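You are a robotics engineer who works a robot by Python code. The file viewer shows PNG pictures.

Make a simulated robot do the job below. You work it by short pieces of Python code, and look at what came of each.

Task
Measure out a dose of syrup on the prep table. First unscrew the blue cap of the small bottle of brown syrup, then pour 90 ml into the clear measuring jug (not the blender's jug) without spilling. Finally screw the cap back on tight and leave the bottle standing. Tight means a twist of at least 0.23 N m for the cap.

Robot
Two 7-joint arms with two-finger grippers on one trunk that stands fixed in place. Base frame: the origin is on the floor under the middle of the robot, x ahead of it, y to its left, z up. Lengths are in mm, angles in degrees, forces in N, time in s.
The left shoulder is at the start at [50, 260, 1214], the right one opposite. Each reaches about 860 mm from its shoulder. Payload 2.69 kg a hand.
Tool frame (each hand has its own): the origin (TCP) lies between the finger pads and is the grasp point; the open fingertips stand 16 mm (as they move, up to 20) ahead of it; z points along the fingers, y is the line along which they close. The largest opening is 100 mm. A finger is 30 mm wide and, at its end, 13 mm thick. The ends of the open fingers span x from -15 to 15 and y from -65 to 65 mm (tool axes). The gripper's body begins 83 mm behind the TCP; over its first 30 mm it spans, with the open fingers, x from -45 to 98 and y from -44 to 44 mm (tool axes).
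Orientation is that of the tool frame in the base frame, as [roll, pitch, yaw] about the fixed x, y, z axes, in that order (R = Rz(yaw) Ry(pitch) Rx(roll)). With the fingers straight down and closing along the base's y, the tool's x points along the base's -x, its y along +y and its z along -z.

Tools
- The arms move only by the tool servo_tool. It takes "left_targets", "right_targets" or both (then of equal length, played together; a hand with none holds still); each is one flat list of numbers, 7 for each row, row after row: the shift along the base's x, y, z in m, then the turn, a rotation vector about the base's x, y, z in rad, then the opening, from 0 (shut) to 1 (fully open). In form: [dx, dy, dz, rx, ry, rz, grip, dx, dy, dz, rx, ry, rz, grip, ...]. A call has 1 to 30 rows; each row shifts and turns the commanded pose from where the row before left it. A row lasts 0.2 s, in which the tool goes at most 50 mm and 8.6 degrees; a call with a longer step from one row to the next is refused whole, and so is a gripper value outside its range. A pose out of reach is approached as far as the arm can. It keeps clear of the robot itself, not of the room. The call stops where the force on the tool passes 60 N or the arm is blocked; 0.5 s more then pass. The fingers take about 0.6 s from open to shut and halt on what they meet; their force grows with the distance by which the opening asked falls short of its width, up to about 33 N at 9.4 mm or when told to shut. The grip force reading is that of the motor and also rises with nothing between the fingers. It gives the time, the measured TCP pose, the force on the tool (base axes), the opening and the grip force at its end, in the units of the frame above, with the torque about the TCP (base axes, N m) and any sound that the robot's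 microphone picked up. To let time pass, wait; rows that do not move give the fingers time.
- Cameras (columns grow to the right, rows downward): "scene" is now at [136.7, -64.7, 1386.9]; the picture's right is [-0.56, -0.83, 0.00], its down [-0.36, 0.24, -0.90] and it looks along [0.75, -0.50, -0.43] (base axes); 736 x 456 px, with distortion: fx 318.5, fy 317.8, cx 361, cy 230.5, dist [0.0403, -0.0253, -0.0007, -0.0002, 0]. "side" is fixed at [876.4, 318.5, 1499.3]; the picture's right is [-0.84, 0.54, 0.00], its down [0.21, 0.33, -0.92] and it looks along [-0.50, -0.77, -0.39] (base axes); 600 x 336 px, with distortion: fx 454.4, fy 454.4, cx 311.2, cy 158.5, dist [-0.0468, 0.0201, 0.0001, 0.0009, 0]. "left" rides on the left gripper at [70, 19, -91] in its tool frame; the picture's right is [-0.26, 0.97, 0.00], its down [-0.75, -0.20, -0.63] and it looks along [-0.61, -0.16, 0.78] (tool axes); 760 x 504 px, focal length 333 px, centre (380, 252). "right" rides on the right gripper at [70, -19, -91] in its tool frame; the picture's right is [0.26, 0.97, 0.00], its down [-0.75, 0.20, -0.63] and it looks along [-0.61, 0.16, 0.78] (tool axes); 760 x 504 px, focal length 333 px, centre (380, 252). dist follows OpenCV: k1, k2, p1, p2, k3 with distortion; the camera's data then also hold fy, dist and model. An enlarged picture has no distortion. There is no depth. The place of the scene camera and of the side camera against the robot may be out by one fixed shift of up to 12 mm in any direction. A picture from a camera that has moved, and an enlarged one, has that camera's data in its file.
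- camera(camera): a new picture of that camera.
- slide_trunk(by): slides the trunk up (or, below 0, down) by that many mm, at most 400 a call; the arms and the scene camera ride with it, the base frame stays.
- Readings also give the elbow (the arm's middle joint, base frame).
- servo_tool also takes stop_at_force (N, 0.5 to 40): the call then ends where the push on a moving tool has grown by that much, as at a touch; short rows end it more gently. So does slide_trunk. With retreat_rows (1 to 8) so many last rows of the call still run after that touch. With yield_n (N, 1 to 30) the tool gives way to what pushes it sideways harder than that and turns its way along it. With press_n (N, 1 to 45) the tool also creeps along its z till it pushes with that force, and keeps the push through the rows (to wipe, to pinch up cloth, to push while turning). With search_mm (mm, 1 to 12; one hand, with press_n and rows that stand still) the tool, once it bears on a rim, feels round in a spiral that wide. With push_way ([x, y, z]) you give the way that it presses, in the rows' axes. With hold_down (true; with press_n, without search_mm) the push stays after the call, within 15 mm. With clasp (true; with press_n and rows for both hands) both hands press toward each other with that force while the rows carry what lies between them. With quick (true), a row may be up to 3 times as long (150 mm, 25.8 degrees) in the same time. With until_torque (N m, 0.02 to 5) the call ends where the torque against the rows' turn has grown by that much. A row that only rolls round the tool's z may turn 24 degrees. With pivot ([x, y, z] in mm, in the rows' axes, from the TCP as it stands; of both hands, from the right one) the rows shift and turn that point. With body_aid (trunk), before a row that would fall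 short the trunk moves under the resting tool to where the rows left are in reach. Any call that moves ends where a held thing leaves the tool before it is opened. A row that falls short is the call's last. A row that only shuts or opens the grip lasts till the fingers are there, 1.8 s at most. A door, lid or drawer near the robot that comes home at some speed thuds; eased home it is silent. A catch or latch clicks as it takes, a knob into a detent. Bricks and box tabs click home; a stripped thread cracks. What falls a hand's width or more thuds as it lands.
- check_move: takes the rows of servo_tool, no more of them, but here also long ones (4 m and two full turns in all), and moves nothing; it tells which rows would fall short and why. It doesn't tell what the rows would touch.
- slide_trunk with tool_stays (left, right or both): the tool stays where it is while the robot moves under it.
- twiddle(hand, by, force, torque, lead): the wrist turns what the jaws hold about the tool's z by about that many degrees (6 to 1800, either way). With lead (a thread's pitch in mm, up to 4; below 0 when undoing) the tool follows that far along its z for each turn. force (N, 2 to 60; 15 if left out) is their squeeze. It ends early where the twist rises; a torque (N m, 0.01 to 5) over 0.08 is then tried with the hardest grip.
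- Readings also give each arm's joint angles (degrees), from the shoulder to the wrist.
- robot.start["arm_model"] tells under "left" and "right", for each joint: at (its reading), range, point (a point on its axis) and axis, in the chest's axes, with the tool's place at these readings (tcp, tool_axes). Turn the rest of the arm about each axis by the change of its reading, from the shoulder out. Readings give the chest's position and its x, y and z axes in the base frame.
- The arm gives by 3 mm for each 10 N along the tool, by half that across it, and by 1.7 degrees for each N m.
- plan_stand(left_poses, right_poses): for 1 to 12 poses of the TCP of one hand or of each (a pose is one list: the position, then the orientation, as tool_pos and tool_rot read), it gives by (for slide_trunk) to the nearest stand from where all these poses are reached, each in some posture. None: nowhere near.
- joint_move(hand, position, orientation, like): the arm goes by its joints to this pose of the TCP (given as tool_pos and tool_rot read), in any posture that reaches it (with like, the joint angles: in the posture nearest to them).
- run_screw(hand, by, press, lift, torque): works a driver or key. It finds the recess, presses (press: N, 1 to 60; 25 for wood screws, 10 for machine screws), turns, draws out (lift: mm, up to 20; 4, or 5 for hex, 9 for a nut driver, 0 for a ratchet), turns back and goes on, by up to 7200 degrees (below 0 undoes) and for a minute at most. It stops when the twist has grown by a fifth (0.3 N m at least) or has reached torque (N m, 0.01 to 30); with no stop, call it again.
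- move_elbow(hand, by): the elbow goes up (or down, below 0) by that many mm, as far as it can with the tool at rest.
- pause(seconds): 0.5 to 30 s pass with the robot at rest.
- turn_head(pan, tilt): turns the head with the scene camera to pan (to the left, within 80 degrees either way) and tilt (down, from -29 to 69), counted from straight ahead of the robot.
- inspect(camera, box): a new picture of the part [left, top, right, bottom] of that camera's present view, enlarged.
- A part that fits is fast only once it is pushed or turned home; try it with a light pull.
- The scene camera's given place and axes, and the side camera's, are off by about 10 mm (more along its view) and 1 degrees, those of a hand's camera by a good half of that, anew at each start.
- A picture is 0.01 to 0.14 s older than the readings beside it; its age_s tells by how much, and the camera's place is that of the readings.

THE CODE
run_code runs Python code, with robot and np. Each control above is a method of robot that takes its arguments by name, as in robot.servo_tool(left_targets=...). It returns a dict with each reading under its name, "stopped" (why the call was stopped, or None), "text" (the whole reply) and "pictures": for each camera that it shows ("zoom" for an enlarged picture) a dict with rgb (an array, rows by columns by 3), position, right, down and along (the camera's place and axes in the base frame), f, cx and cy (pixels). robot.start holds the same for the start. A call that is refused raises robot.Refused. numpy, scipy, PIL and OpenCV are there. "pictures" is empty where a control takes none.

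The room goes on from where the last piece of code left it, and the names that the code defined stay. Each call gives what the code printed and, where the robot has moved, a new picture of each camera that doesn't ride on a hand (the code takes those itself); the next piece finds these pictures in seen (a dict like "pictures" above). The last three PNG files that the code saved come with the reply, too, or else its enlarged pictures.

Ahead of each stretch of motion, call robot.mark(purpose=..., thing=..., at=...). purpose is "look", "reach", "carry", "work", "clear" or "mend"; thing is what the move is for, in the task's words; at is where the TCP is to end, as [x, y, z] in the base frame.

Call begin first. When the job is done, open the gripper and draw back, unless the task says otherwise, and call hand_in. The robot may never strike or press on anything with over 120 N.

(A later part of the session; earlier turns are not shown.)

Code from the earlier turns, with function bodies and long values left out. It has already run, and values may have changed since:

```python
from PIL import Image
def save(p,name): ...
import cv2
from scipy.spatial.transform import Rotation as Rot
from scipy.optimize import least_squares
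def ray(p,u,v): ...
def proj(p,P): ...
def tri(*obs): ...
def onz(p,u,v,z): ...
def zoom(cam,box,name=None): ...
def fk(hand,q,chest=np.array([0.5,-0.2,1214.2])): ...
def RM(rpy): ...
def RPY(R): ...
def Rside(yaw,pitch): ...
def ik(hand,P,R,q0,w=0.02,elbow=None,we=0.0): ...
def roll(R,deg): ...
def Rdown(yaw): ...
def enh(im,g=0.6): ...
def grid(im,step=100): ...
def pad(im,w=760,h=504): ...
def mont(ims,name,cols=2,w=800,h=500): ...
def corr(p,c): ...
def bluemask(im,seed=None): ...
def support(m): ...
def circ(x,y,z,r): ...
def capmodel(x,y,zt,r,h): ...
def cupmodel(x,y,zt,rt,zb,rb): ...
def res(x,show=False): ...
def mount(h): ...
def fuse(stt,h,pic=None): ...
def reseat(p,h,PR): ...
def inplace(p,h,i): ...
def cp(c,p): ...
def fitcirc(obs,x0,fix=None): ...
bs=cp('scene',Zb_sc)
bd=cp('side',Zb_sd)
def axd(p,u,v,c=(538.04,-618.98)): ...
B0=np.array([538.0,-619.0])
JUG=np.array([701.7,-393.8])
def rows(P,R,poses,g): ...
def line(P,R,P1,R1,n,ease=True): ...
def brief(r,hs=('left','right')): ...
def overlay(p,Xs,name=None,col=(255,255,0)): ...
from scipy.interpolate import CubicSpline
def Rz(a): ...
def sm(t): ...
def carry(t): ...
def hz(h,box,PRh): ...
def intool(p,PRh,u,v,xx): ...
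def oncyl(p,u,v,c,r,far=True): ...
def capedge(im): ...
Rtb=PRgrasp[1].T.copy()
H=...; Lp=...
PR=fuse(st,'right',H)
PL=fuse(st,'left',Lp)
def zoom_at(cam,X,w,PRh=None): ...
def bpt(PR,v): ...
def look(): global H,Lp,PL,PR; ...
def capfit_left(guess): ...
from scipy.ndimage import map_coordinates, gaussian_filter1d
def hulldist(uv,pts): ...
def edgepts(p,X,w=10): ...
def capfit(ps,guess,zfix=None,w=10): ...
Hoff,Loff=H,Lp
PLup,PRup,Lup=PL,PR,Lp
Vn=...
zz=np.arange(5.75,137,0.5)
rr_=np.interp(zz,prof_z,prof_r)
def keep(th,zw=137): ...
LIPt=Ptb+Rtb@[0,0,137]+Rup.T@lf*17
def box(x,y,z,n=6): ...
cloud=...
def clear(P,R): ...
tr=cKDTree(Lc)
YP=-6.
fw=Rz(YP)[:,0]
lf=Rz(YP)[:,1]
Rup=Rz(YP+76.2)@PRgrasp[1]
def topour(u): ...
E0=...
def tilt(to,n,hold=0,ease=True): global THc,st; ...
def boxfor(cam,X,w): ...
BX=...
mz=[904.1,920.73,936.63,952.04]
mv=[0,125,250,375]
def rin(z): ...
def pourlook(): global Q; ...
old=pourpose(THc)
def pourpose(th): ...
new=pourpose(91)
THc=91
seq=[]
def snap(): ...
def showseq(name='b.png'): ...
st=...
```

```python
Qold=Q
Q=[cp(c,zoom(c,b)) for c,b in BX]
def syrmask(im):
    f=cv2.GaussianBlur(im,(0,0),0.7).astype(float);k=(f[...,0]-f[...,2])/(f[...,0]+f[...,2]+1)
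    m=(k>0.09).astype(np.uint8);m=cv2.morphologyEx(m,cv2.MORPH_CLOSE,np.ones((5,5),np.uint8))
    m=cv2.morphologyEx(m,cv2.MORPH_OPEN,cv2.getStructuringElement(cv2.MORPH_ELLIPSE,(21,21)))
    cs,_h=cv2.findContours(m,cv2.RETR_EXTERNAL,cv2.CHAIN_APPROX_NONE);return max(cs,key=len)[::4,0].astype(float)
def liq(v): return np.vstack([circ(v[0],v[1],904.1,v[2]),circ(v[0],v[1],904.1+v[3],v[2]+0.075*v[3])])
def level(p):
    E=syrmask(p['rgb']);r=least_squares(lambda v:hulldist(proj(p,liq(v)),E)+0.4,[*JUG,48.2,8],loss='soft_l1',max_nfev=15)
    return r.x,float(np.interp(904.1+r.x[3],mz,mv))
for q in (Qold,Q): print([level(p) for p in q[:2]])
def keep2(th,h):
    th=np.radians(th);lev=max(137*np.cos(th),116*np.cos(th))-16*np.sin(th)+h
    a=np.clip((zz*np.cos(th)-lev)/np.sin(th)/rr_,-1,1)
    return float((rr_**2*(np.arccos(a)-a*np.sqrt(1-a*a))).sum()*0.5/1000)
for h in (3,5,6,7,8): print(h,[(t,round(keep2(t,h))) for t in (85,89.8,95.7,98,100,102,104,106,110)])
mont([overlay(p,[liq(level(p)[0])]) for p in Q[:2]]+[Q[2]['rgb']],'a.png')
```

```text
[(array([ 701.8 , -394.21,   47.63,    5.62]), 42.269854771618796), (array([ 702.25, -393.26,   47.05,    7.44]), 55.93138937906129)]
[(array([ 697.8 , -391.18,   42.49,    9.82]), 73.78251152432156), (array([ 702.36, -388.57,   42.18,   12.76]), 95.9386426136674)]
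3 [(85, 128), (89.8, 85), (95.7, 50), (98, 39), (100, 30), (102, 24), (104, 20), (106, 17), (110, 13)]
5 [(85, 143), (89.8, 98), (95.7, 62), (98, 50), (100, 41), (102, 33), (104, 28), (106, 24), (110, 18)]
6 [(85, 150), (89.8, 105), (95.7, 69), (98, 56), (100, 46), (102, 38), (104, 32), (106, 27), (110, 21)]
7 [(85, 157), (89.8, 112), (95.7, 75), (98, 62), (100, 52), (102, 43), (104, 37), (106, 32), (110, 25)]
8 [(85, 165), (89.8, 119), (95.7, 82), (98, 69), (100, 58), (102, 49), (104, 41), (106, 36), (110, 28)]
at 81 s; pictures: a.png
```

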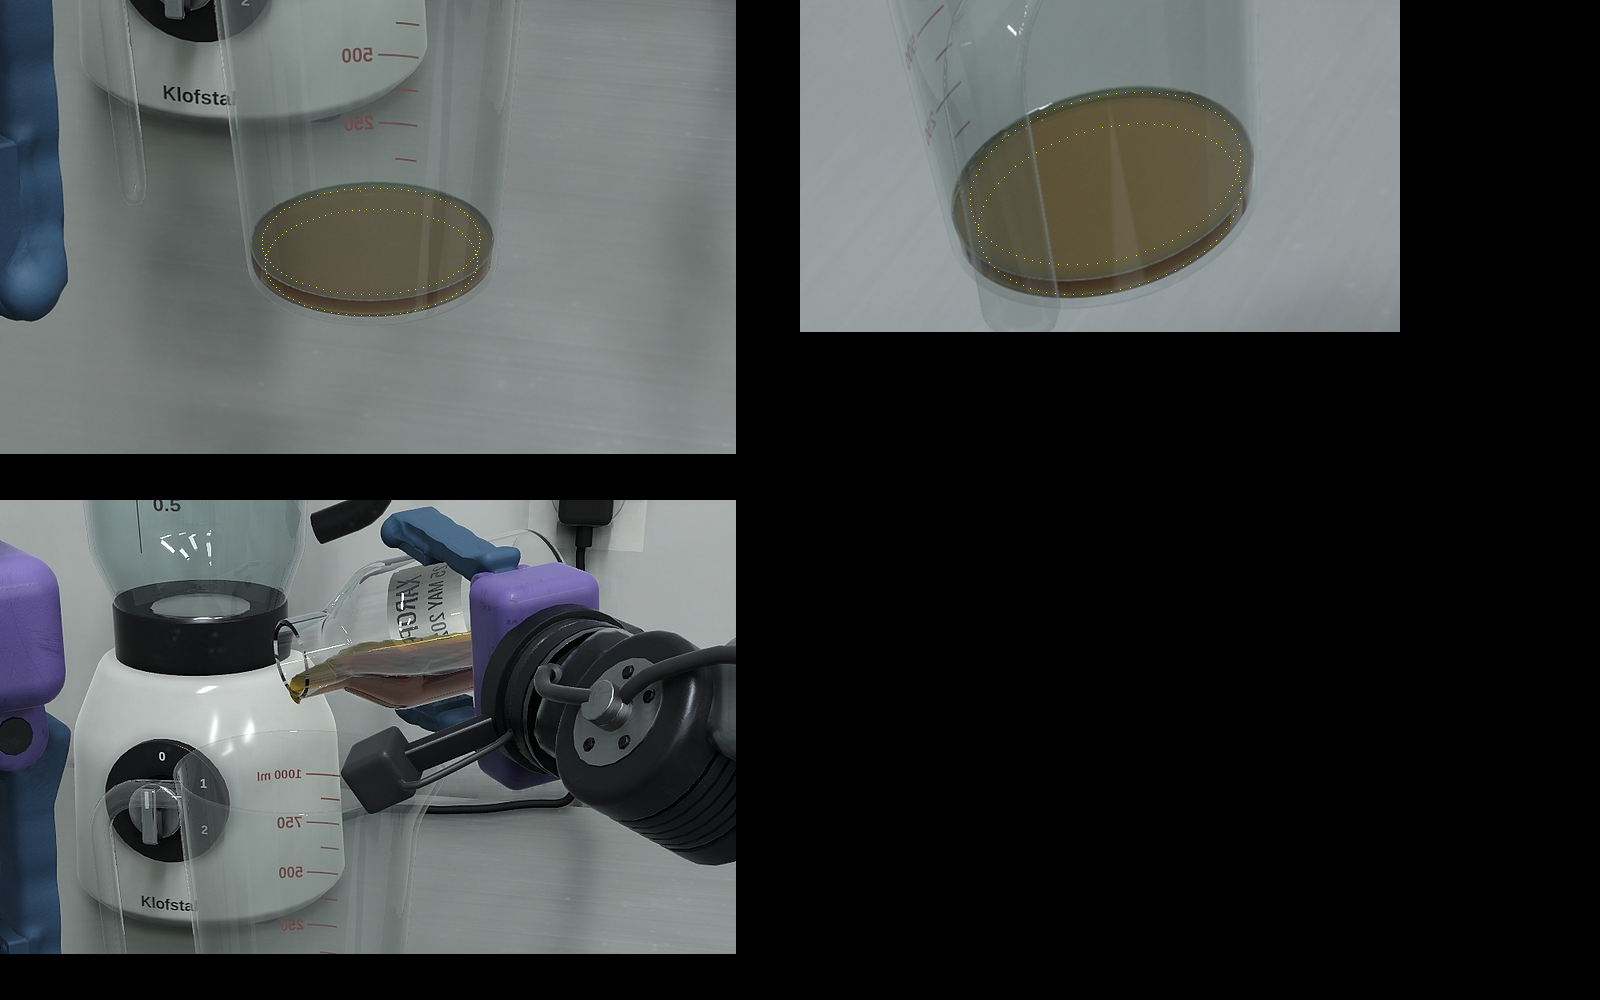

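```python
def unwrap(p,a0,a1,rad=lambda z:47.8+(z-904.1)*0.075,zs=np.arange(897,942,0.1)):
    an=np.radians(np.linspace(a0,a1,60));f=p['rgb'].astype(float)
    X=np.stack([JUG[0]+np.outer(rad(zs),np.cos(an)),JUG[1]+np.outer(rad(zs),np.sin(an)),np.outer(zs,an*0+1)],-1)
    uv=proj(p,X.reshape(-1,3))
    return zs,np.stack([map_coordinates(f[...,k],[uv[:,1],uv[:,0]],order=1).reshape(len(zs),-1) for k in range(3)],-1)
from scipy.signal import find_peaks
def edges(p,a0,a1,thr=0.25):
    zs,im=unwrap(p,a0,a1);g=gaussian_filter1d(im[...,1].mean(1),2,order=1);i,_p=find_peaks(np.abs(g),height=thr)
    return [(round(float(zs[k]),1),round(float(g[k]),1)) for k in i]
def report(Q):
    print('scene far',edges(Q[0],-50,-43));print('scene far mid',edges(Q[0],-40,-20));print('scene near',edges(Q[0],135,165))
    print('side far',edges(Q[1],-120,-90));print('side near',edges(Q[1],75,100))
print('empty');print(edges(E0[0],-50,-43,0.1),edges(E0[0],135,165,0.1),edges(E0[1],-120,-90,0.1),edges(E0[1],75,100,0.1))
report(Q);Q96=Q
def big(p,b,k=3): return cv2.resize(p['rgb'][b[1]:b[3],b[0]:b[2]],None,fx=k,fy=k,interpolation=cv2.INTER_CUBIC)
Image.fromarray(np.hstack([big(E0[0],(235,110,505,335)),big(Q[0],(235,110,505,335))])).save('a.png')
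```

```text
empty
[(900.6, 0.2), (902.4, 0.4), (904.3, -0.3), (905.1, -0.8), (910.2, -0.1), (912.7, -0.2), (913.8, -0.1), (914.9, 0.2), (921.0, -0.2), (921.4, 0.2), (922.3, -6.8), (923.1, 6.5), (924.0, -0.3), (928.6, -0.2), (930.6, -0.1), (932.6, -0.2), (934.4, -0.2), (935.9, -0.3), (938.1, -4.5), (939.0, 4.5), (940.0, -0.4), (941.3, -0.3)] [(898.9, 0.1), (899.7, -0.9), (900.5, 0.9), (901.2, -0.5), (902.0, 0.2), (903.9, 0.3), (904.6, -2.3), (905.4, 2.6), (906.2, -0.7)] [(901.1, 0.1), (904.1, -0.5), (904.9, -0.6)] [(897.9, 0.1), (899.0, -1.4), (899.8, 0.8), (900.8, -0.1), (904.3, -0.6), (907.6, 0.2)]
scene far [(907.0, -0.3), (908.4, 0.5), (910.5, -0.7), (911.6, 3.9), (922.2, -6.6), (923.1, 6.6), (936.3, -0.3), (938.0, -4.6), (938.9, 4.6), (939.9, -0.4), (941.2, -0.3)]
scene far mid [(908.6, 0.4), (910.4, -0.7), (911.6, 4.1), (912.7, -0.4), (930.2, -0.3), (935.5, -1.8), (936.6, 0.7), (938.0, -1.5), (939.0, 1.1), (940.4, -0.5), (941.5, 0.4)]
scene near [(899.7, -0.8), (900.4, 0.7), (901.1, -0.5), (903.2, 1.3), (904.0, -8.7), (905.2, 1.9), (906.1, -2.0), (907.4, -0.6), (910.4, -0.7), (911.3, 5.4), (912.2, -1.6)]
side far [(905.1, -0.3), (905.8, -0.3), (907.1, -1.5), (908.8, 1.3), (910.2, -0.9), (911.5, 4.1)]
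side near [(899.0, -1.5), (899.8, 0.8), (903.7, -8.2), (904.9, 1.2), (905.9, -1.3), (908.4, -0.4), (909.9, -0.5), (911.0, 5.1), (911.9, -1.9)]
at 81 s; pictures: a.png
```

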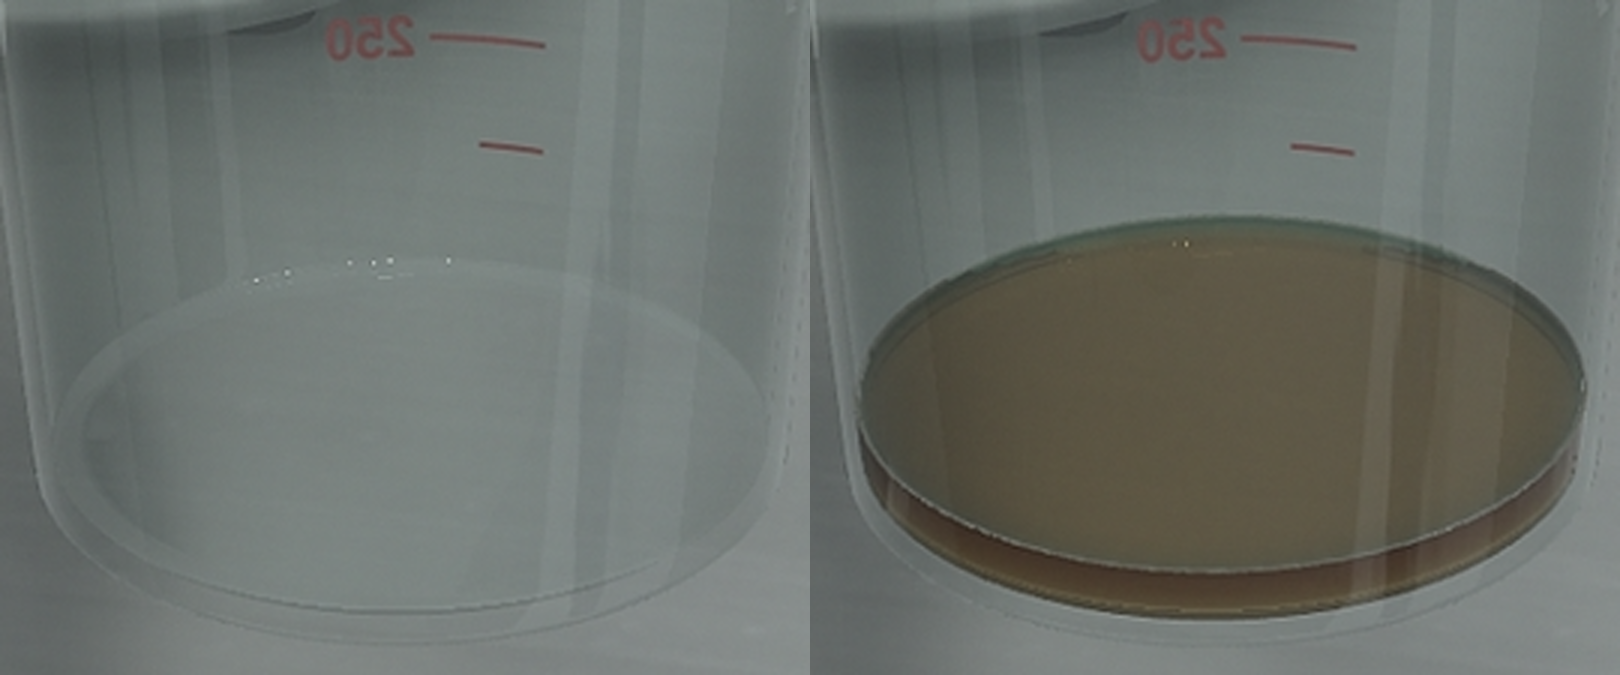

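```python
def live(p,a0=-25,a1=5):
    zs,im=unwrap(p,a0,a1,zs=np.arange(906,921,0.1));g=gaussian_filter1d(np.median(im[...,2],axis=1),2,order=1)
    return float(zs[np.argmax(g)])
def vol(z): return 52+(z-911.55)*7.5
for nm,p in [('seq1',seq[1][1]),('seq2',seq[2][1]),('old',Qold[0]),('rest',Q96[0])]: print(nm,live(p),vol(live(p)),edges(p,135,165,1))
for p in (Qold[1],Q96[1]): print(live(p,-150,-120),vol(live(p,-150,-120)))
print([round(clear(*pourpose(t)),1) for t in (104,102.6,100,95,90,85,80,75,70,65,60)])
```

```text
seq1 907.0000000000002 17.875000000002046 [(903.3, 1.0), (904.2, -8.0), (905.2, 1.5), (906.0, -2.1), (907.1, 2.5)]
seq2 909.5000000000008 36.62500000000631 [(903.3, 1.4), (904.1, -8.4), (905.2, 1.6), (906.0, -1.9), (909.6, 2.3), (911.3, 1.3)]
old 909.5000000000008 36.62500000000631 [(903.3, 1.4), (904.2, -8.4), (905.2, 1.7), (906.0, -2.0), (909.8, 2.0), (911.4, 1.3)]
rest 911.5000000000013 51.62500000000972 [(903.2, 1.3), (904.0, -8.7), (905.2, 1.9), (906.1, -2.0), (911.3, 5.4), (912.2, -1.6)]
910.500000000001 44.125000000008015
911.4000000000012 50.87500000000955
[14.8, 13.1, 10.2, 9.1, 8.3, 7.5, 6.5, 5.5, 4.7, 2.2, 1.3]
at 81 s; pictures: none, as the robot has not moved
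```

```python
def pourpose(th):
    R=Rot.from_rotvec(-fw*np.radians(th)).as_matrix()@Rup
    r=np.interp(th,[50,60,70,80,100],[14,8,2,-3,-3]);h=np.interp(th,[50,60,70,80,90,100],[102,87,73,59,44,35])
    return np.r_[JUG,1045+h]-lf*r-fw*3-R@LIPt,R
seq=[]
tilt(102.6,7);snap();log=[]
for i in range(7):
    st=robot.pause(seconds=0.5);snap();v=vol(live(seq[-1][1]));log.append((st['time_s'],round(v)))
    im=seq[-1][2]['rgb'][215:260,270:320].astype(int);run=((im[...,0]-im[...,2])>40).sum()>5
    log.append(run)
    if run and v+7>=94:
        tilt(88,5);break
    if not run and i>2: break
print(log)
pourlook();report(Q);seq=seq[::2];showseq()
```

```text
t 82.7 stopped None chest [-0.1, -0.7, 1109.4]
right tool_pos=[693.6, -462.1, 1114.1] tool_rot=[89.6, 12.3, 80.9] force=[0.5, 1.0, -3.4] torque=[-0.02, 0.02, 0.03] finger_gap=70.7 grip_force=32.6 joint angles=[-41.5, 135.0, 15.0, 93.9, -13.6, -40.4, -135.4] elbow=[220.4, -490.7, 1273.1]
>> right joints allow a turn about the tool's z of: [340.0, -50.0]
t 86.3 stopped None chest [-0.1, -0.6, 1109.4]
right tool_pos=[693.1, -468.1, 1106.2] tool_rot=[90.3, -2.1, 81.0] force=[0.3, 0.3, -3.0] torque=[0.04, -0.02, -0.02] finger_gap=70.7 grip_force=31.9 joint angles=[-43.7, 130.6, 19.9, 93.6, -13.4, -38.8, -126.9] elbow=[214.6, -507.9, 1255.7]
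>> right joints allow a turn about the tool's z of: [330.0, -70.0]
[(83.3, 70), np.True_, (83.8, 82), np.True_, (84.3, 85), np.True_, (84.9, 89), np.True_]
lip [ 696.44 -390.56 1091.7 ] tilt 88.11006710862867 clear 8.560338622850395
scene far [(911.2, 0.3), (912.8, 0.3), (917.1, 4.8), (918.1, -0.6), (922.2, -6.3), (923.0, 6.8), (936.0, -0.3), (938.0, -4.6), (938.9, 4.6), (939.9, -0.3), (941.1, -0.3)]
scene far mid [(909.7, 0.6), (910.3, -0.7), (911.2, 0.3), (912.5, 0.3), (915.7, -0.3), (917.0, 4.8), (918.0, -0.7), (935.5, -1.9), (936.6, 0.8), (937.9, -1.5), (938.9, 1.1), (940.2, -0.5), (941.5, 0.4)]
scene near [(899.6, -0.7), (900.4, 0.8), (901.2, -0.6), (901.9, 0.9), (902.8, -8.8), (904.2, 1.6), (905.1, 2.0), (905.9, -1.7), (907.3, -0.5), (909.9, -0.3), (915.0, -1.2), (916.3, 6.4), (917.2, -2.8)]
side far [(909.8, -0.4), (910.7, 0.7), (911.9, 0.6), (913.8, 0.3), (915.3, -0.3), (916.5, -0.8), (917.3, 7.5), (918.3, -0.3)]
side near [(899.0, -1.4), (899.8, 0.8), (901.3, 0.3), (902.4, -8.8), (904.5, 1.1), (905.5, -1.2), (908.8, -0.3), (914.3, -0.6), (915.2, 2.1), (916.1, 2.4), (917.2, -0.8)]
at 86 s; pictures: scene, side, a.png, b.png
```

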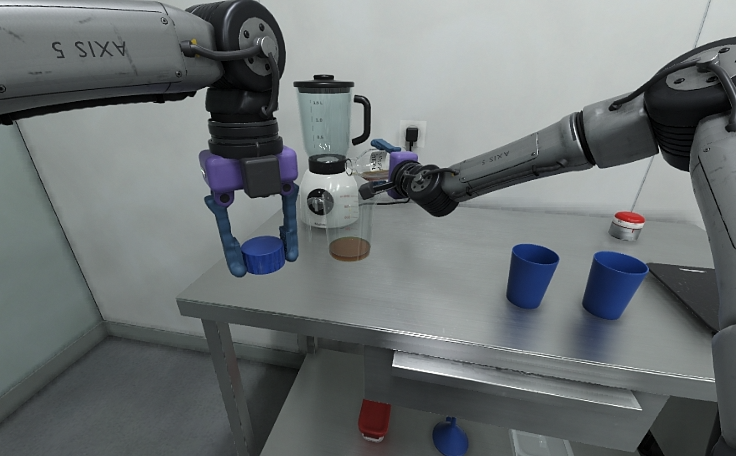

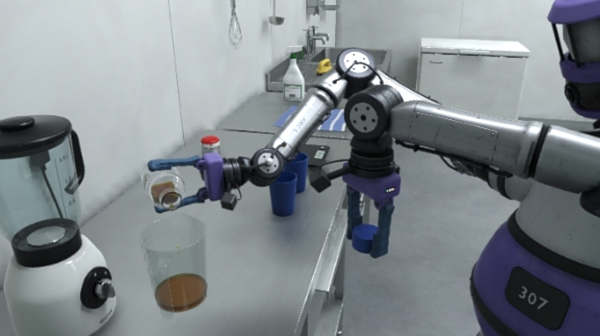

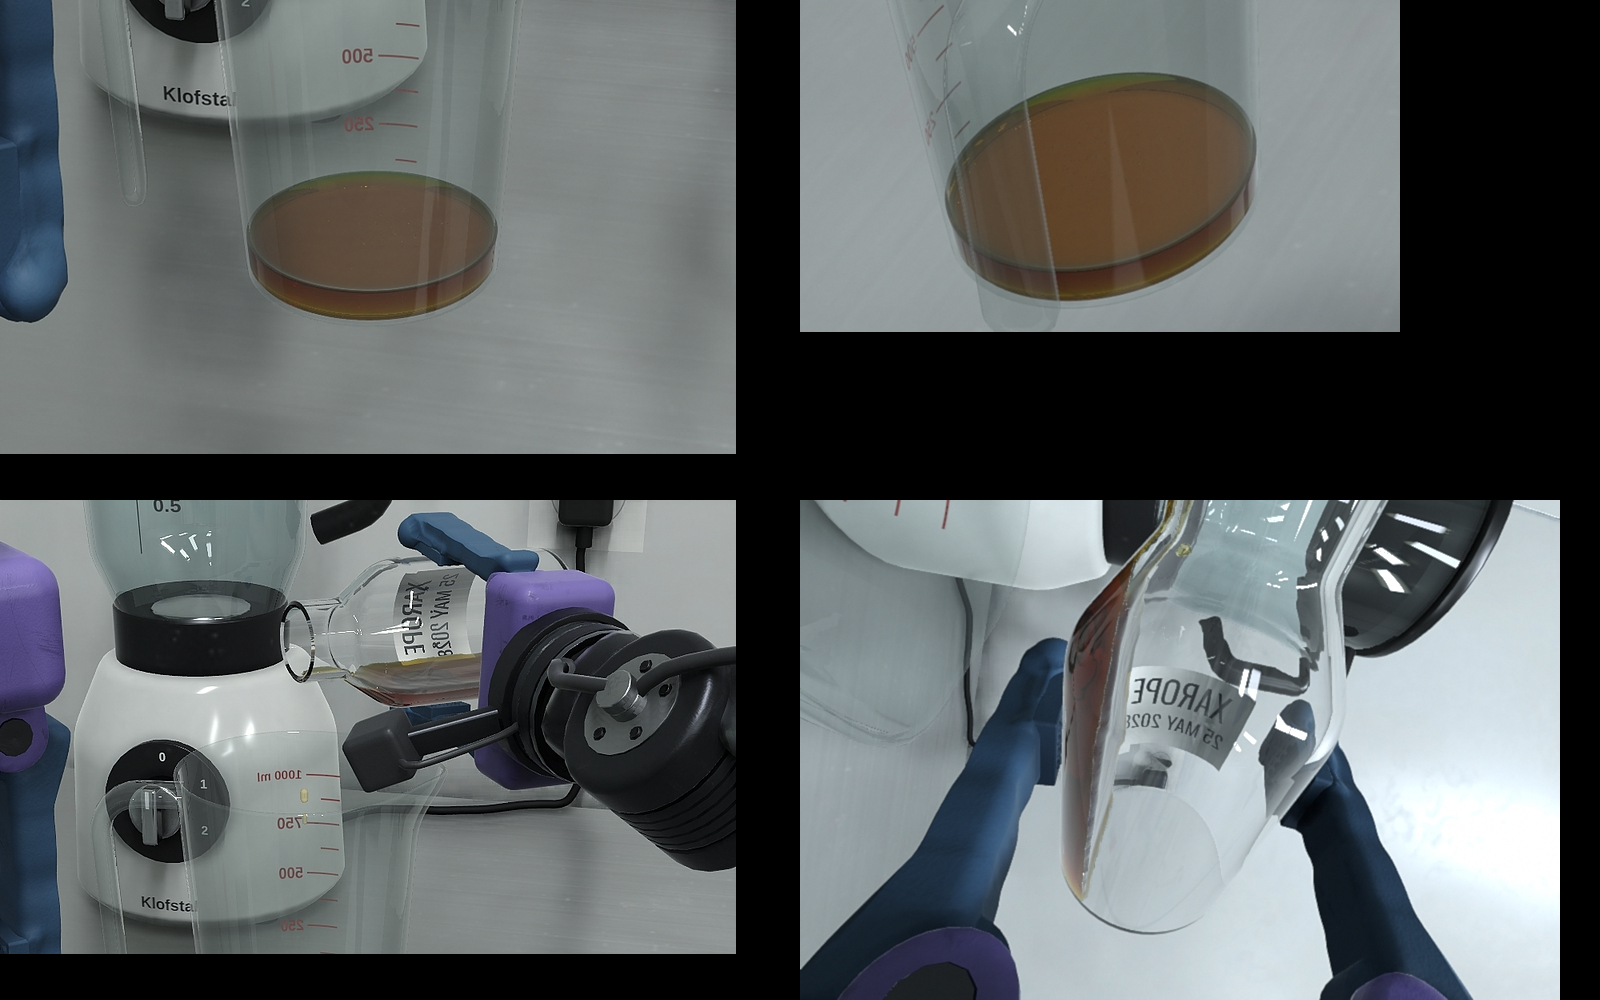

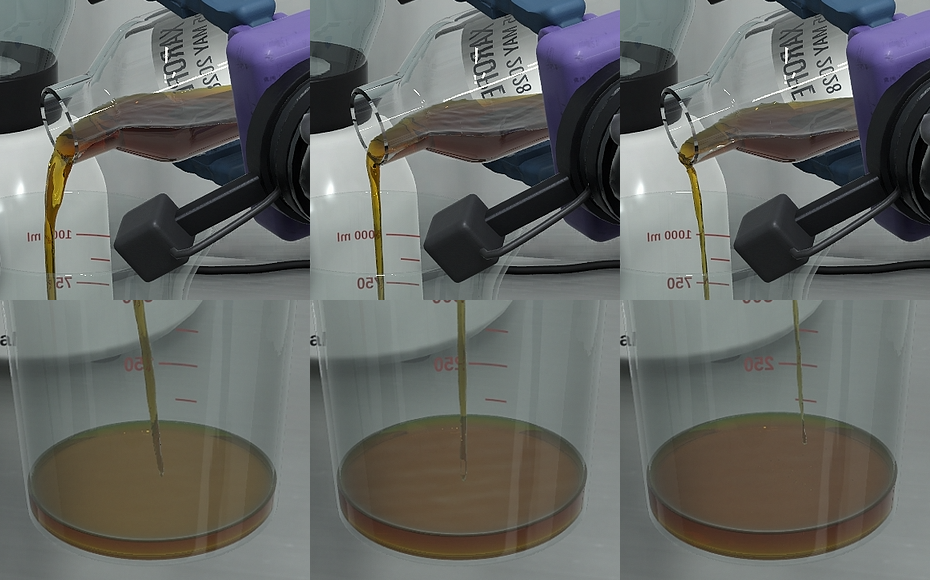

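```python
pourlook();report(Q);print(vol(live(Q[0])),vol(live(Q[1],-150,-120)))
Image.fromarray(np.hstack([big(Q96[0],(235,110,505,335)),big(Q[0],(235,110,505,335))])).save('b.png')
```

```text
lip [ 696.43 -390.57 1091.71] tilt 88.12310118631068 clear 8.592404809788832
scene far [(911.5, 0.3), (912.2, 0.3), (912.9, 0.3), (917.2, 4.7), (918.1, -0.5), (921.4, 0.3), (922.2, -6.3), (923.1, 6.5), (938.1, -4.7), (939.0, 4.6), (940.0, -0.4)]
scene far mid [(909.6, 0.5), (910.2, -0.5), (912.0, 0.3), (917.1, 4.8), (918.1, -0.7), (935.6, -1.8), (936.6, 0.8), (938.0, -1.4), (939.0, 1.0), (940.4, -0.5), (941.5, 0.4)]
scene near [(899.7, -0.7), (900.5, 0.7), (901.2, -0.5), (901.9, 0.8), (902.8, -8.9), (904.2, 1.5), (905.2, 2.0), (905.9, -1.8), (907.5, -0.5), (909.7, -0.4), (915.2, -1.5), (916.1, 5.3), (917.3, -1.5)]
side far [(909.8, -0.4), (910.6, 0.8), (911.6, 0.5), (916.5, -0.5), (917.4, 6.9), (918.4, -0.3)]
side near [(899.0, -1.4), (899.8, 0.8), (901.4, 0.3), (902.5, -8.8), (904.5, 1.1), (905.5, -1.2), (908.3, -0.3), (908.9, -0.3), (909.8, -0.3), (914.3, -0.6), (915.3, 2.5)]
93.62500000001927 95.12500000001961
at 87 s; pictures: a.png, b.png
```

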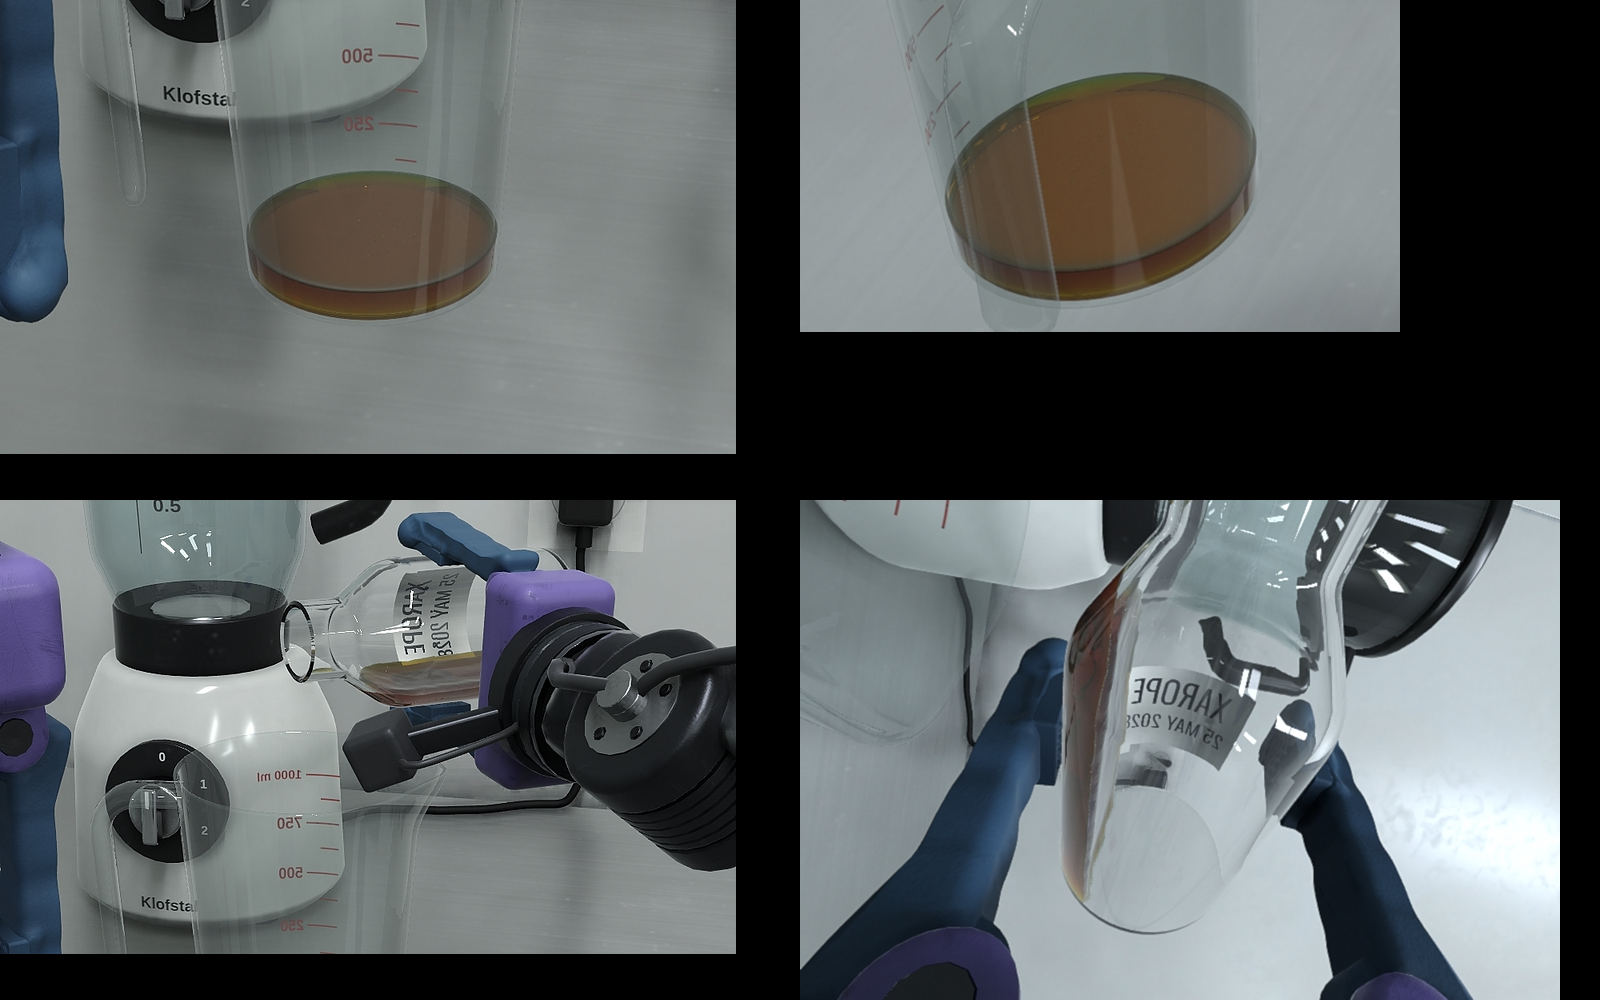

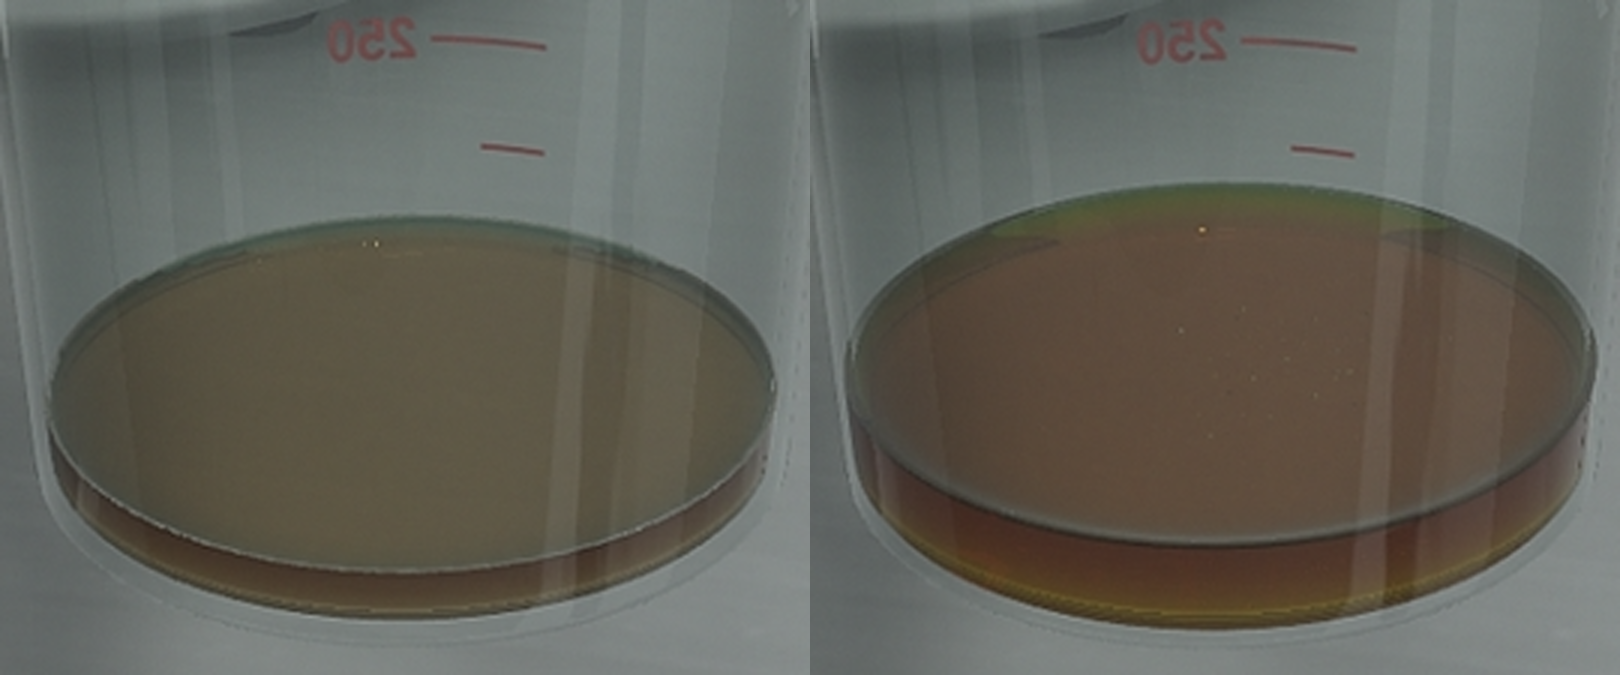

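```python
Pa,Ra=pourpose(THc)
cs=CubicSpline([0,0.18,0.4,0.66,0.85,1],[PRup[0],[497,-225,985],[545,-370,1042],[622,-484,1102],[676,-486,1113],Pa],bc_type='natural')
def back(u):
    yw=50+(YP-50)*min(1,u/0.85);th=THc*np.clip((u-0.3)/0.7,0,1)**1.4
    return cs(u),Rz(yw-YP)@Rot.from_rotvec(-fw*np.radians(th)).as_matrix()@Rup
n=29;rp=[back(1-sm(i/n)) for i in range(1,n+1)];rp[-1]=PRup
cl=[round(clear(*q)) for q in rp];print(cl);print([round(tr.query(q[0]+cloud@q[1].T)[0].min()) for q in rp])
rr=rows(Pa,Ra,rp,0);A=np.array(rr).reshape(-1,7);print(np.degrees(np.linalg.norm(A[:,3:6],axis=1)).max(),1000*np.linalg.norm(A[:,:3],axis=1).max())
c=robot.check_move(right_targets=rr);print(c['text'])
if c['text'].startswith('every row') and min(cl)>=8:
    robot.mark(purpose='carry',thing='small bottle of brown syrup',at=[468,-132,975])
    st=robot.servo_tool(right_targets=rr);brief(st);look()
    ct=bpt(PR,[0,0,136.5])[0];print(PR[0],PRup[0],ct,PL[0],PLup[0],PR[1]@Rtb[:,2],PL[1][:,2])
    Vm=[zoom_at('scene',ct-[0,0,7],122),zoom_at('side',ct-[0,0,7],100),zoom_at('left',ct,250,PL),zoom_at('scene',ct-[0,0,90],160)]
    mont([overlay(p,[bpt(PR,circ(0,0,136.2,18.3)),bpt(PR,circ(0,0,16,34.2))]) for p in Vm],'a.png')
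    mont([Lup['rgb'],Lp['rgb'],Hoff['rgb'],H['rgb']],'b.png')
```

```text
[9, 10, 11, 12, 14, 16, 18, 18, 17, 17, 20, 27, 34, 38, 44, 56, 62, 77, 98, 122, 146, 167, 186, 202, 214, 223, 229, 233, 234]
[182, 184, 188, 191, 194, 194, 193, 198, 206, 214, 219, 221, 218, 211, 197, 165, 132, 103, 82, 66, 41, 26, 24, 26, 27, 27, 28, 26, 24]
7.428130295712965 38.238755942121806
every row is in reach
t 93.2 stopped None chest [-0.5, -0.2, 1108.1]
left tool_pos=[463.9, -134.4, 1097.1] tool_rot=[-179.7, -0.2, 0.1] force=[0.0, 0.1, -0.5] torque=[0.03, -0.02, -0.01] finger_gap=46.2 grip_force=33.1 joint angles=[122.1, -16.7, -102.4, 50.8, -53.2, 93.9, 65.4] elbow=[315.0, 145.1, 1270.2]
right tool_pos=[466.8, -131.6, 974.2] tool_rot=[178.7, -87.3, 51.5] force=[0.5, 0.0, -2.8] torque=[0.01, 0.01, 0.03] finger_gap=70.7 grip_force=32.6 joint angles=[-58.8, 131.4, 24.6, 129.8, -67.0, -45.9, -23.5] elbow=[250.9, -502.3, 1206.1]
>> right joints allow a turn about the tool's z of: [200.0, -150.0]
[ 466.54 -131.66  974.2 ] [ 468.27 -132.2   974.21] [ 462.96 -135.06 1050.3 ] [ 463.79 -134.62 1097.78] [ 464.95 -135.34 1097.64] [-0.01  0.    1.  ] [ 0.    0.01 -1.  ]
at 93 s; pictures: scene, side, a.png, b.png
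```

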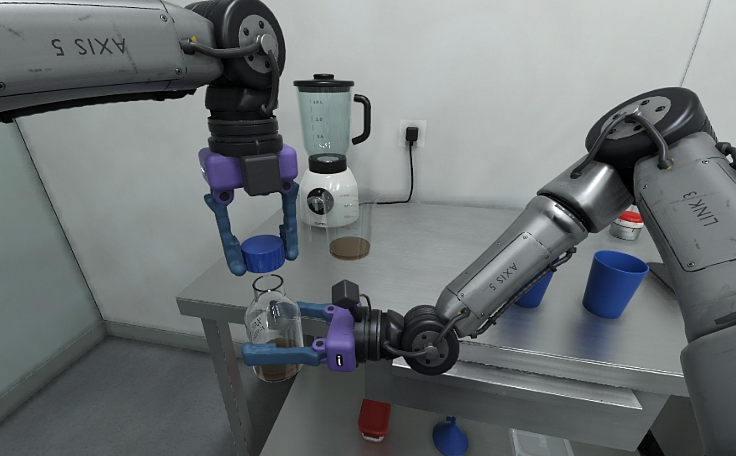

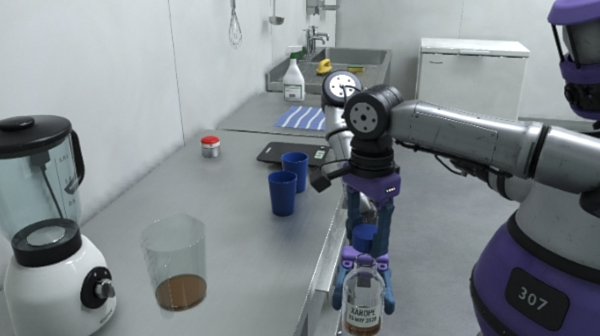

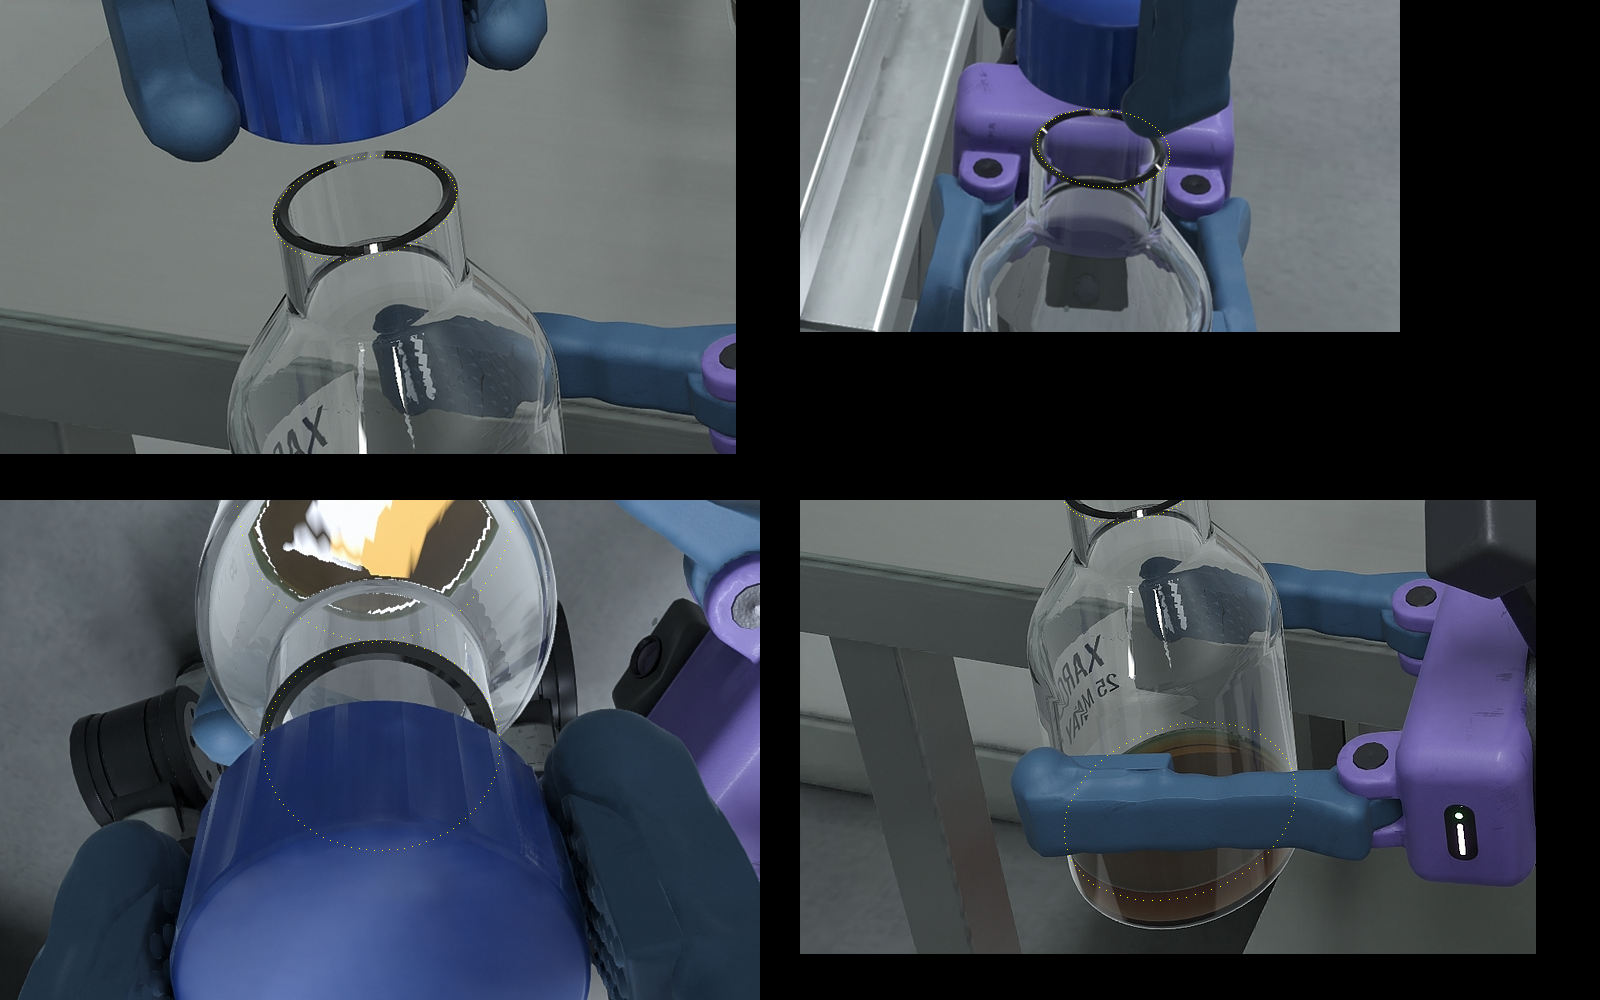

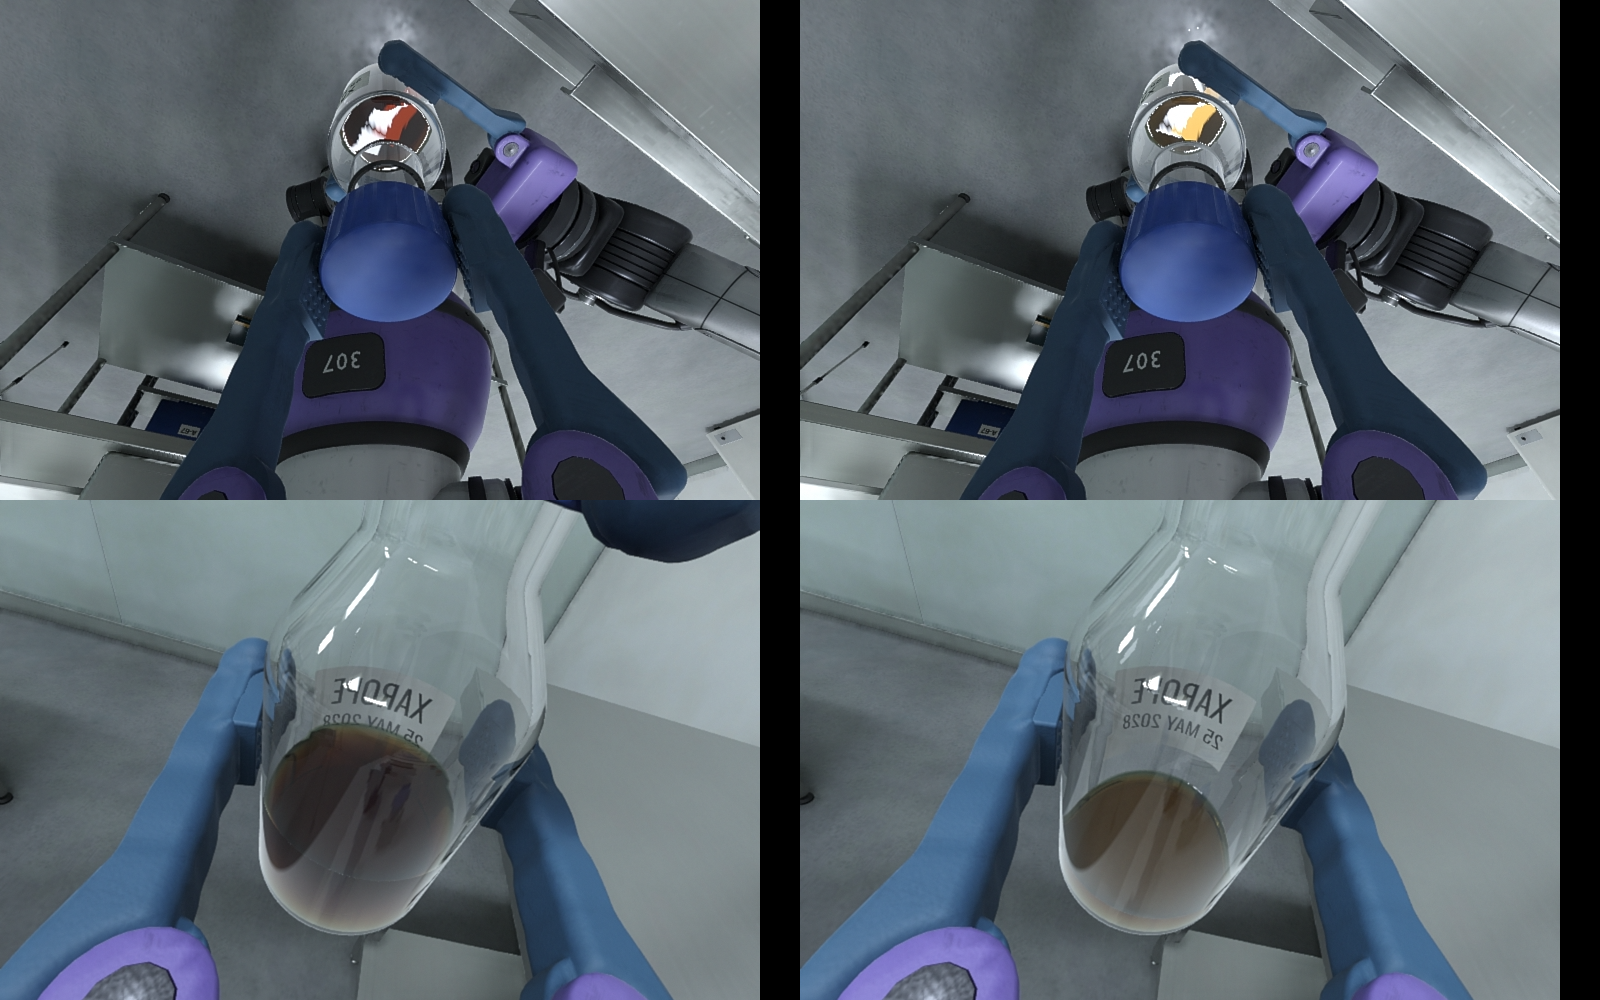

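```python
pb=zoom_at('side',bpt(PR,[0,0,20])[0],100);ps=zoom_at('scene',bpt(PR,[0,0,20])[0],122);ph=hz('right',[250,330,450,450],PR)
def unwrapb(p,a0,a1,r=34.2,zs=np.arange(-6,50,0.1),off=np.zeros(3),PRx=None):
    an=np.radians(np.linspace(a0,a1,60));f=p['rgb'].astype(float)
    base=bpt(PRx or PR,[0,0,0])[0]+off
    X=base+np.stack([np.outer(zs*0+r,np.cos(an)),np.outer(zs*0+r,np.sin(an)),np.outer(zs,an*0+1)],-1)
    uv=proj(p,X.reshape(-1,3));im=map_coordinates(f[...,1],[uv[:,1],uv[:,0]],order=1).reshape(len(zs),-1)
    g=gaussian_filter1d(im.mean(1),2,order=1);i,_p=find_peaks(np.abs(g),height=0.6)
    return [(round(float(zs[k]),1),round(float(g[k]),1)) for k in i]
print('scene',unwrapb(ps,158,178));print('side',unwrapb(pb,38,58));print('hand',unwrapb(ph,220,240))
print('scene before',unwrapb(Vn[3],158,178,PRx=PRup))
o=np.r_[B0,900.]-bpt(PR,[0,0,0])[0]
print('start scene',unwrapb(bs,116,136,off=o));print('start side',unwrapb(bd,60,80,off=o))
mont([pb['rgb'],ps['rgb'],ph['rgb'],zoom('scene',[300,190,520,300])['rgb']],'a.png')
```

```text
scene [(2.7, -1.0), (3.4, 15.5), (4.0, -10.0), (4.9, -4.7), (6.8, 5.4), (7.5, -1.1), (18.5, 4.9), (19.3, -3.1)]
side [(6.6, 5.0), (17.1, 4.4), (18.0, -1.2), (18.8, -0.7), (26.1, 8.8), (36.5, -3.3), (38.5, -1.4), (39.3, 1.6), (40.1, -0.7), (44.5, 3.5), (49.7, -1.1)]
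hand [(3.3, 12.3), (4.0, -5.4), (6.4, 6.2), (7.3, -0.6), (7.8, -0.6), (17.8, 1.0), (18.3, -0.6)]
scene before [(-5.6, 0.7), (-4.4, 1.0), (1.9, -1.6), (2.6, 15.3), (3.3, -11.0), (4.1, -3.8), (6.0, 5.3), (6.7, -1.4), (21.4, 0.7), (33.0, 0.9), (48.8, 0.8)]
start scene [(2.5, 0.9), (3.3, -0.6), (4.6, -0.8), (6.2, -2.7), (7.5, -1.6), (9.5, -1.2), (10.2, -1.2), (11.9, -0.9), (14.2, -0.6), (42.5, -1.2), (43.3, 11.0), (44.0, -7.3)]
start side [(6.3, -1.9), (13.0, -0.7), (42.8, 5.3), (43.9, -2.8)]
at 94 s; pictures: a.png
```

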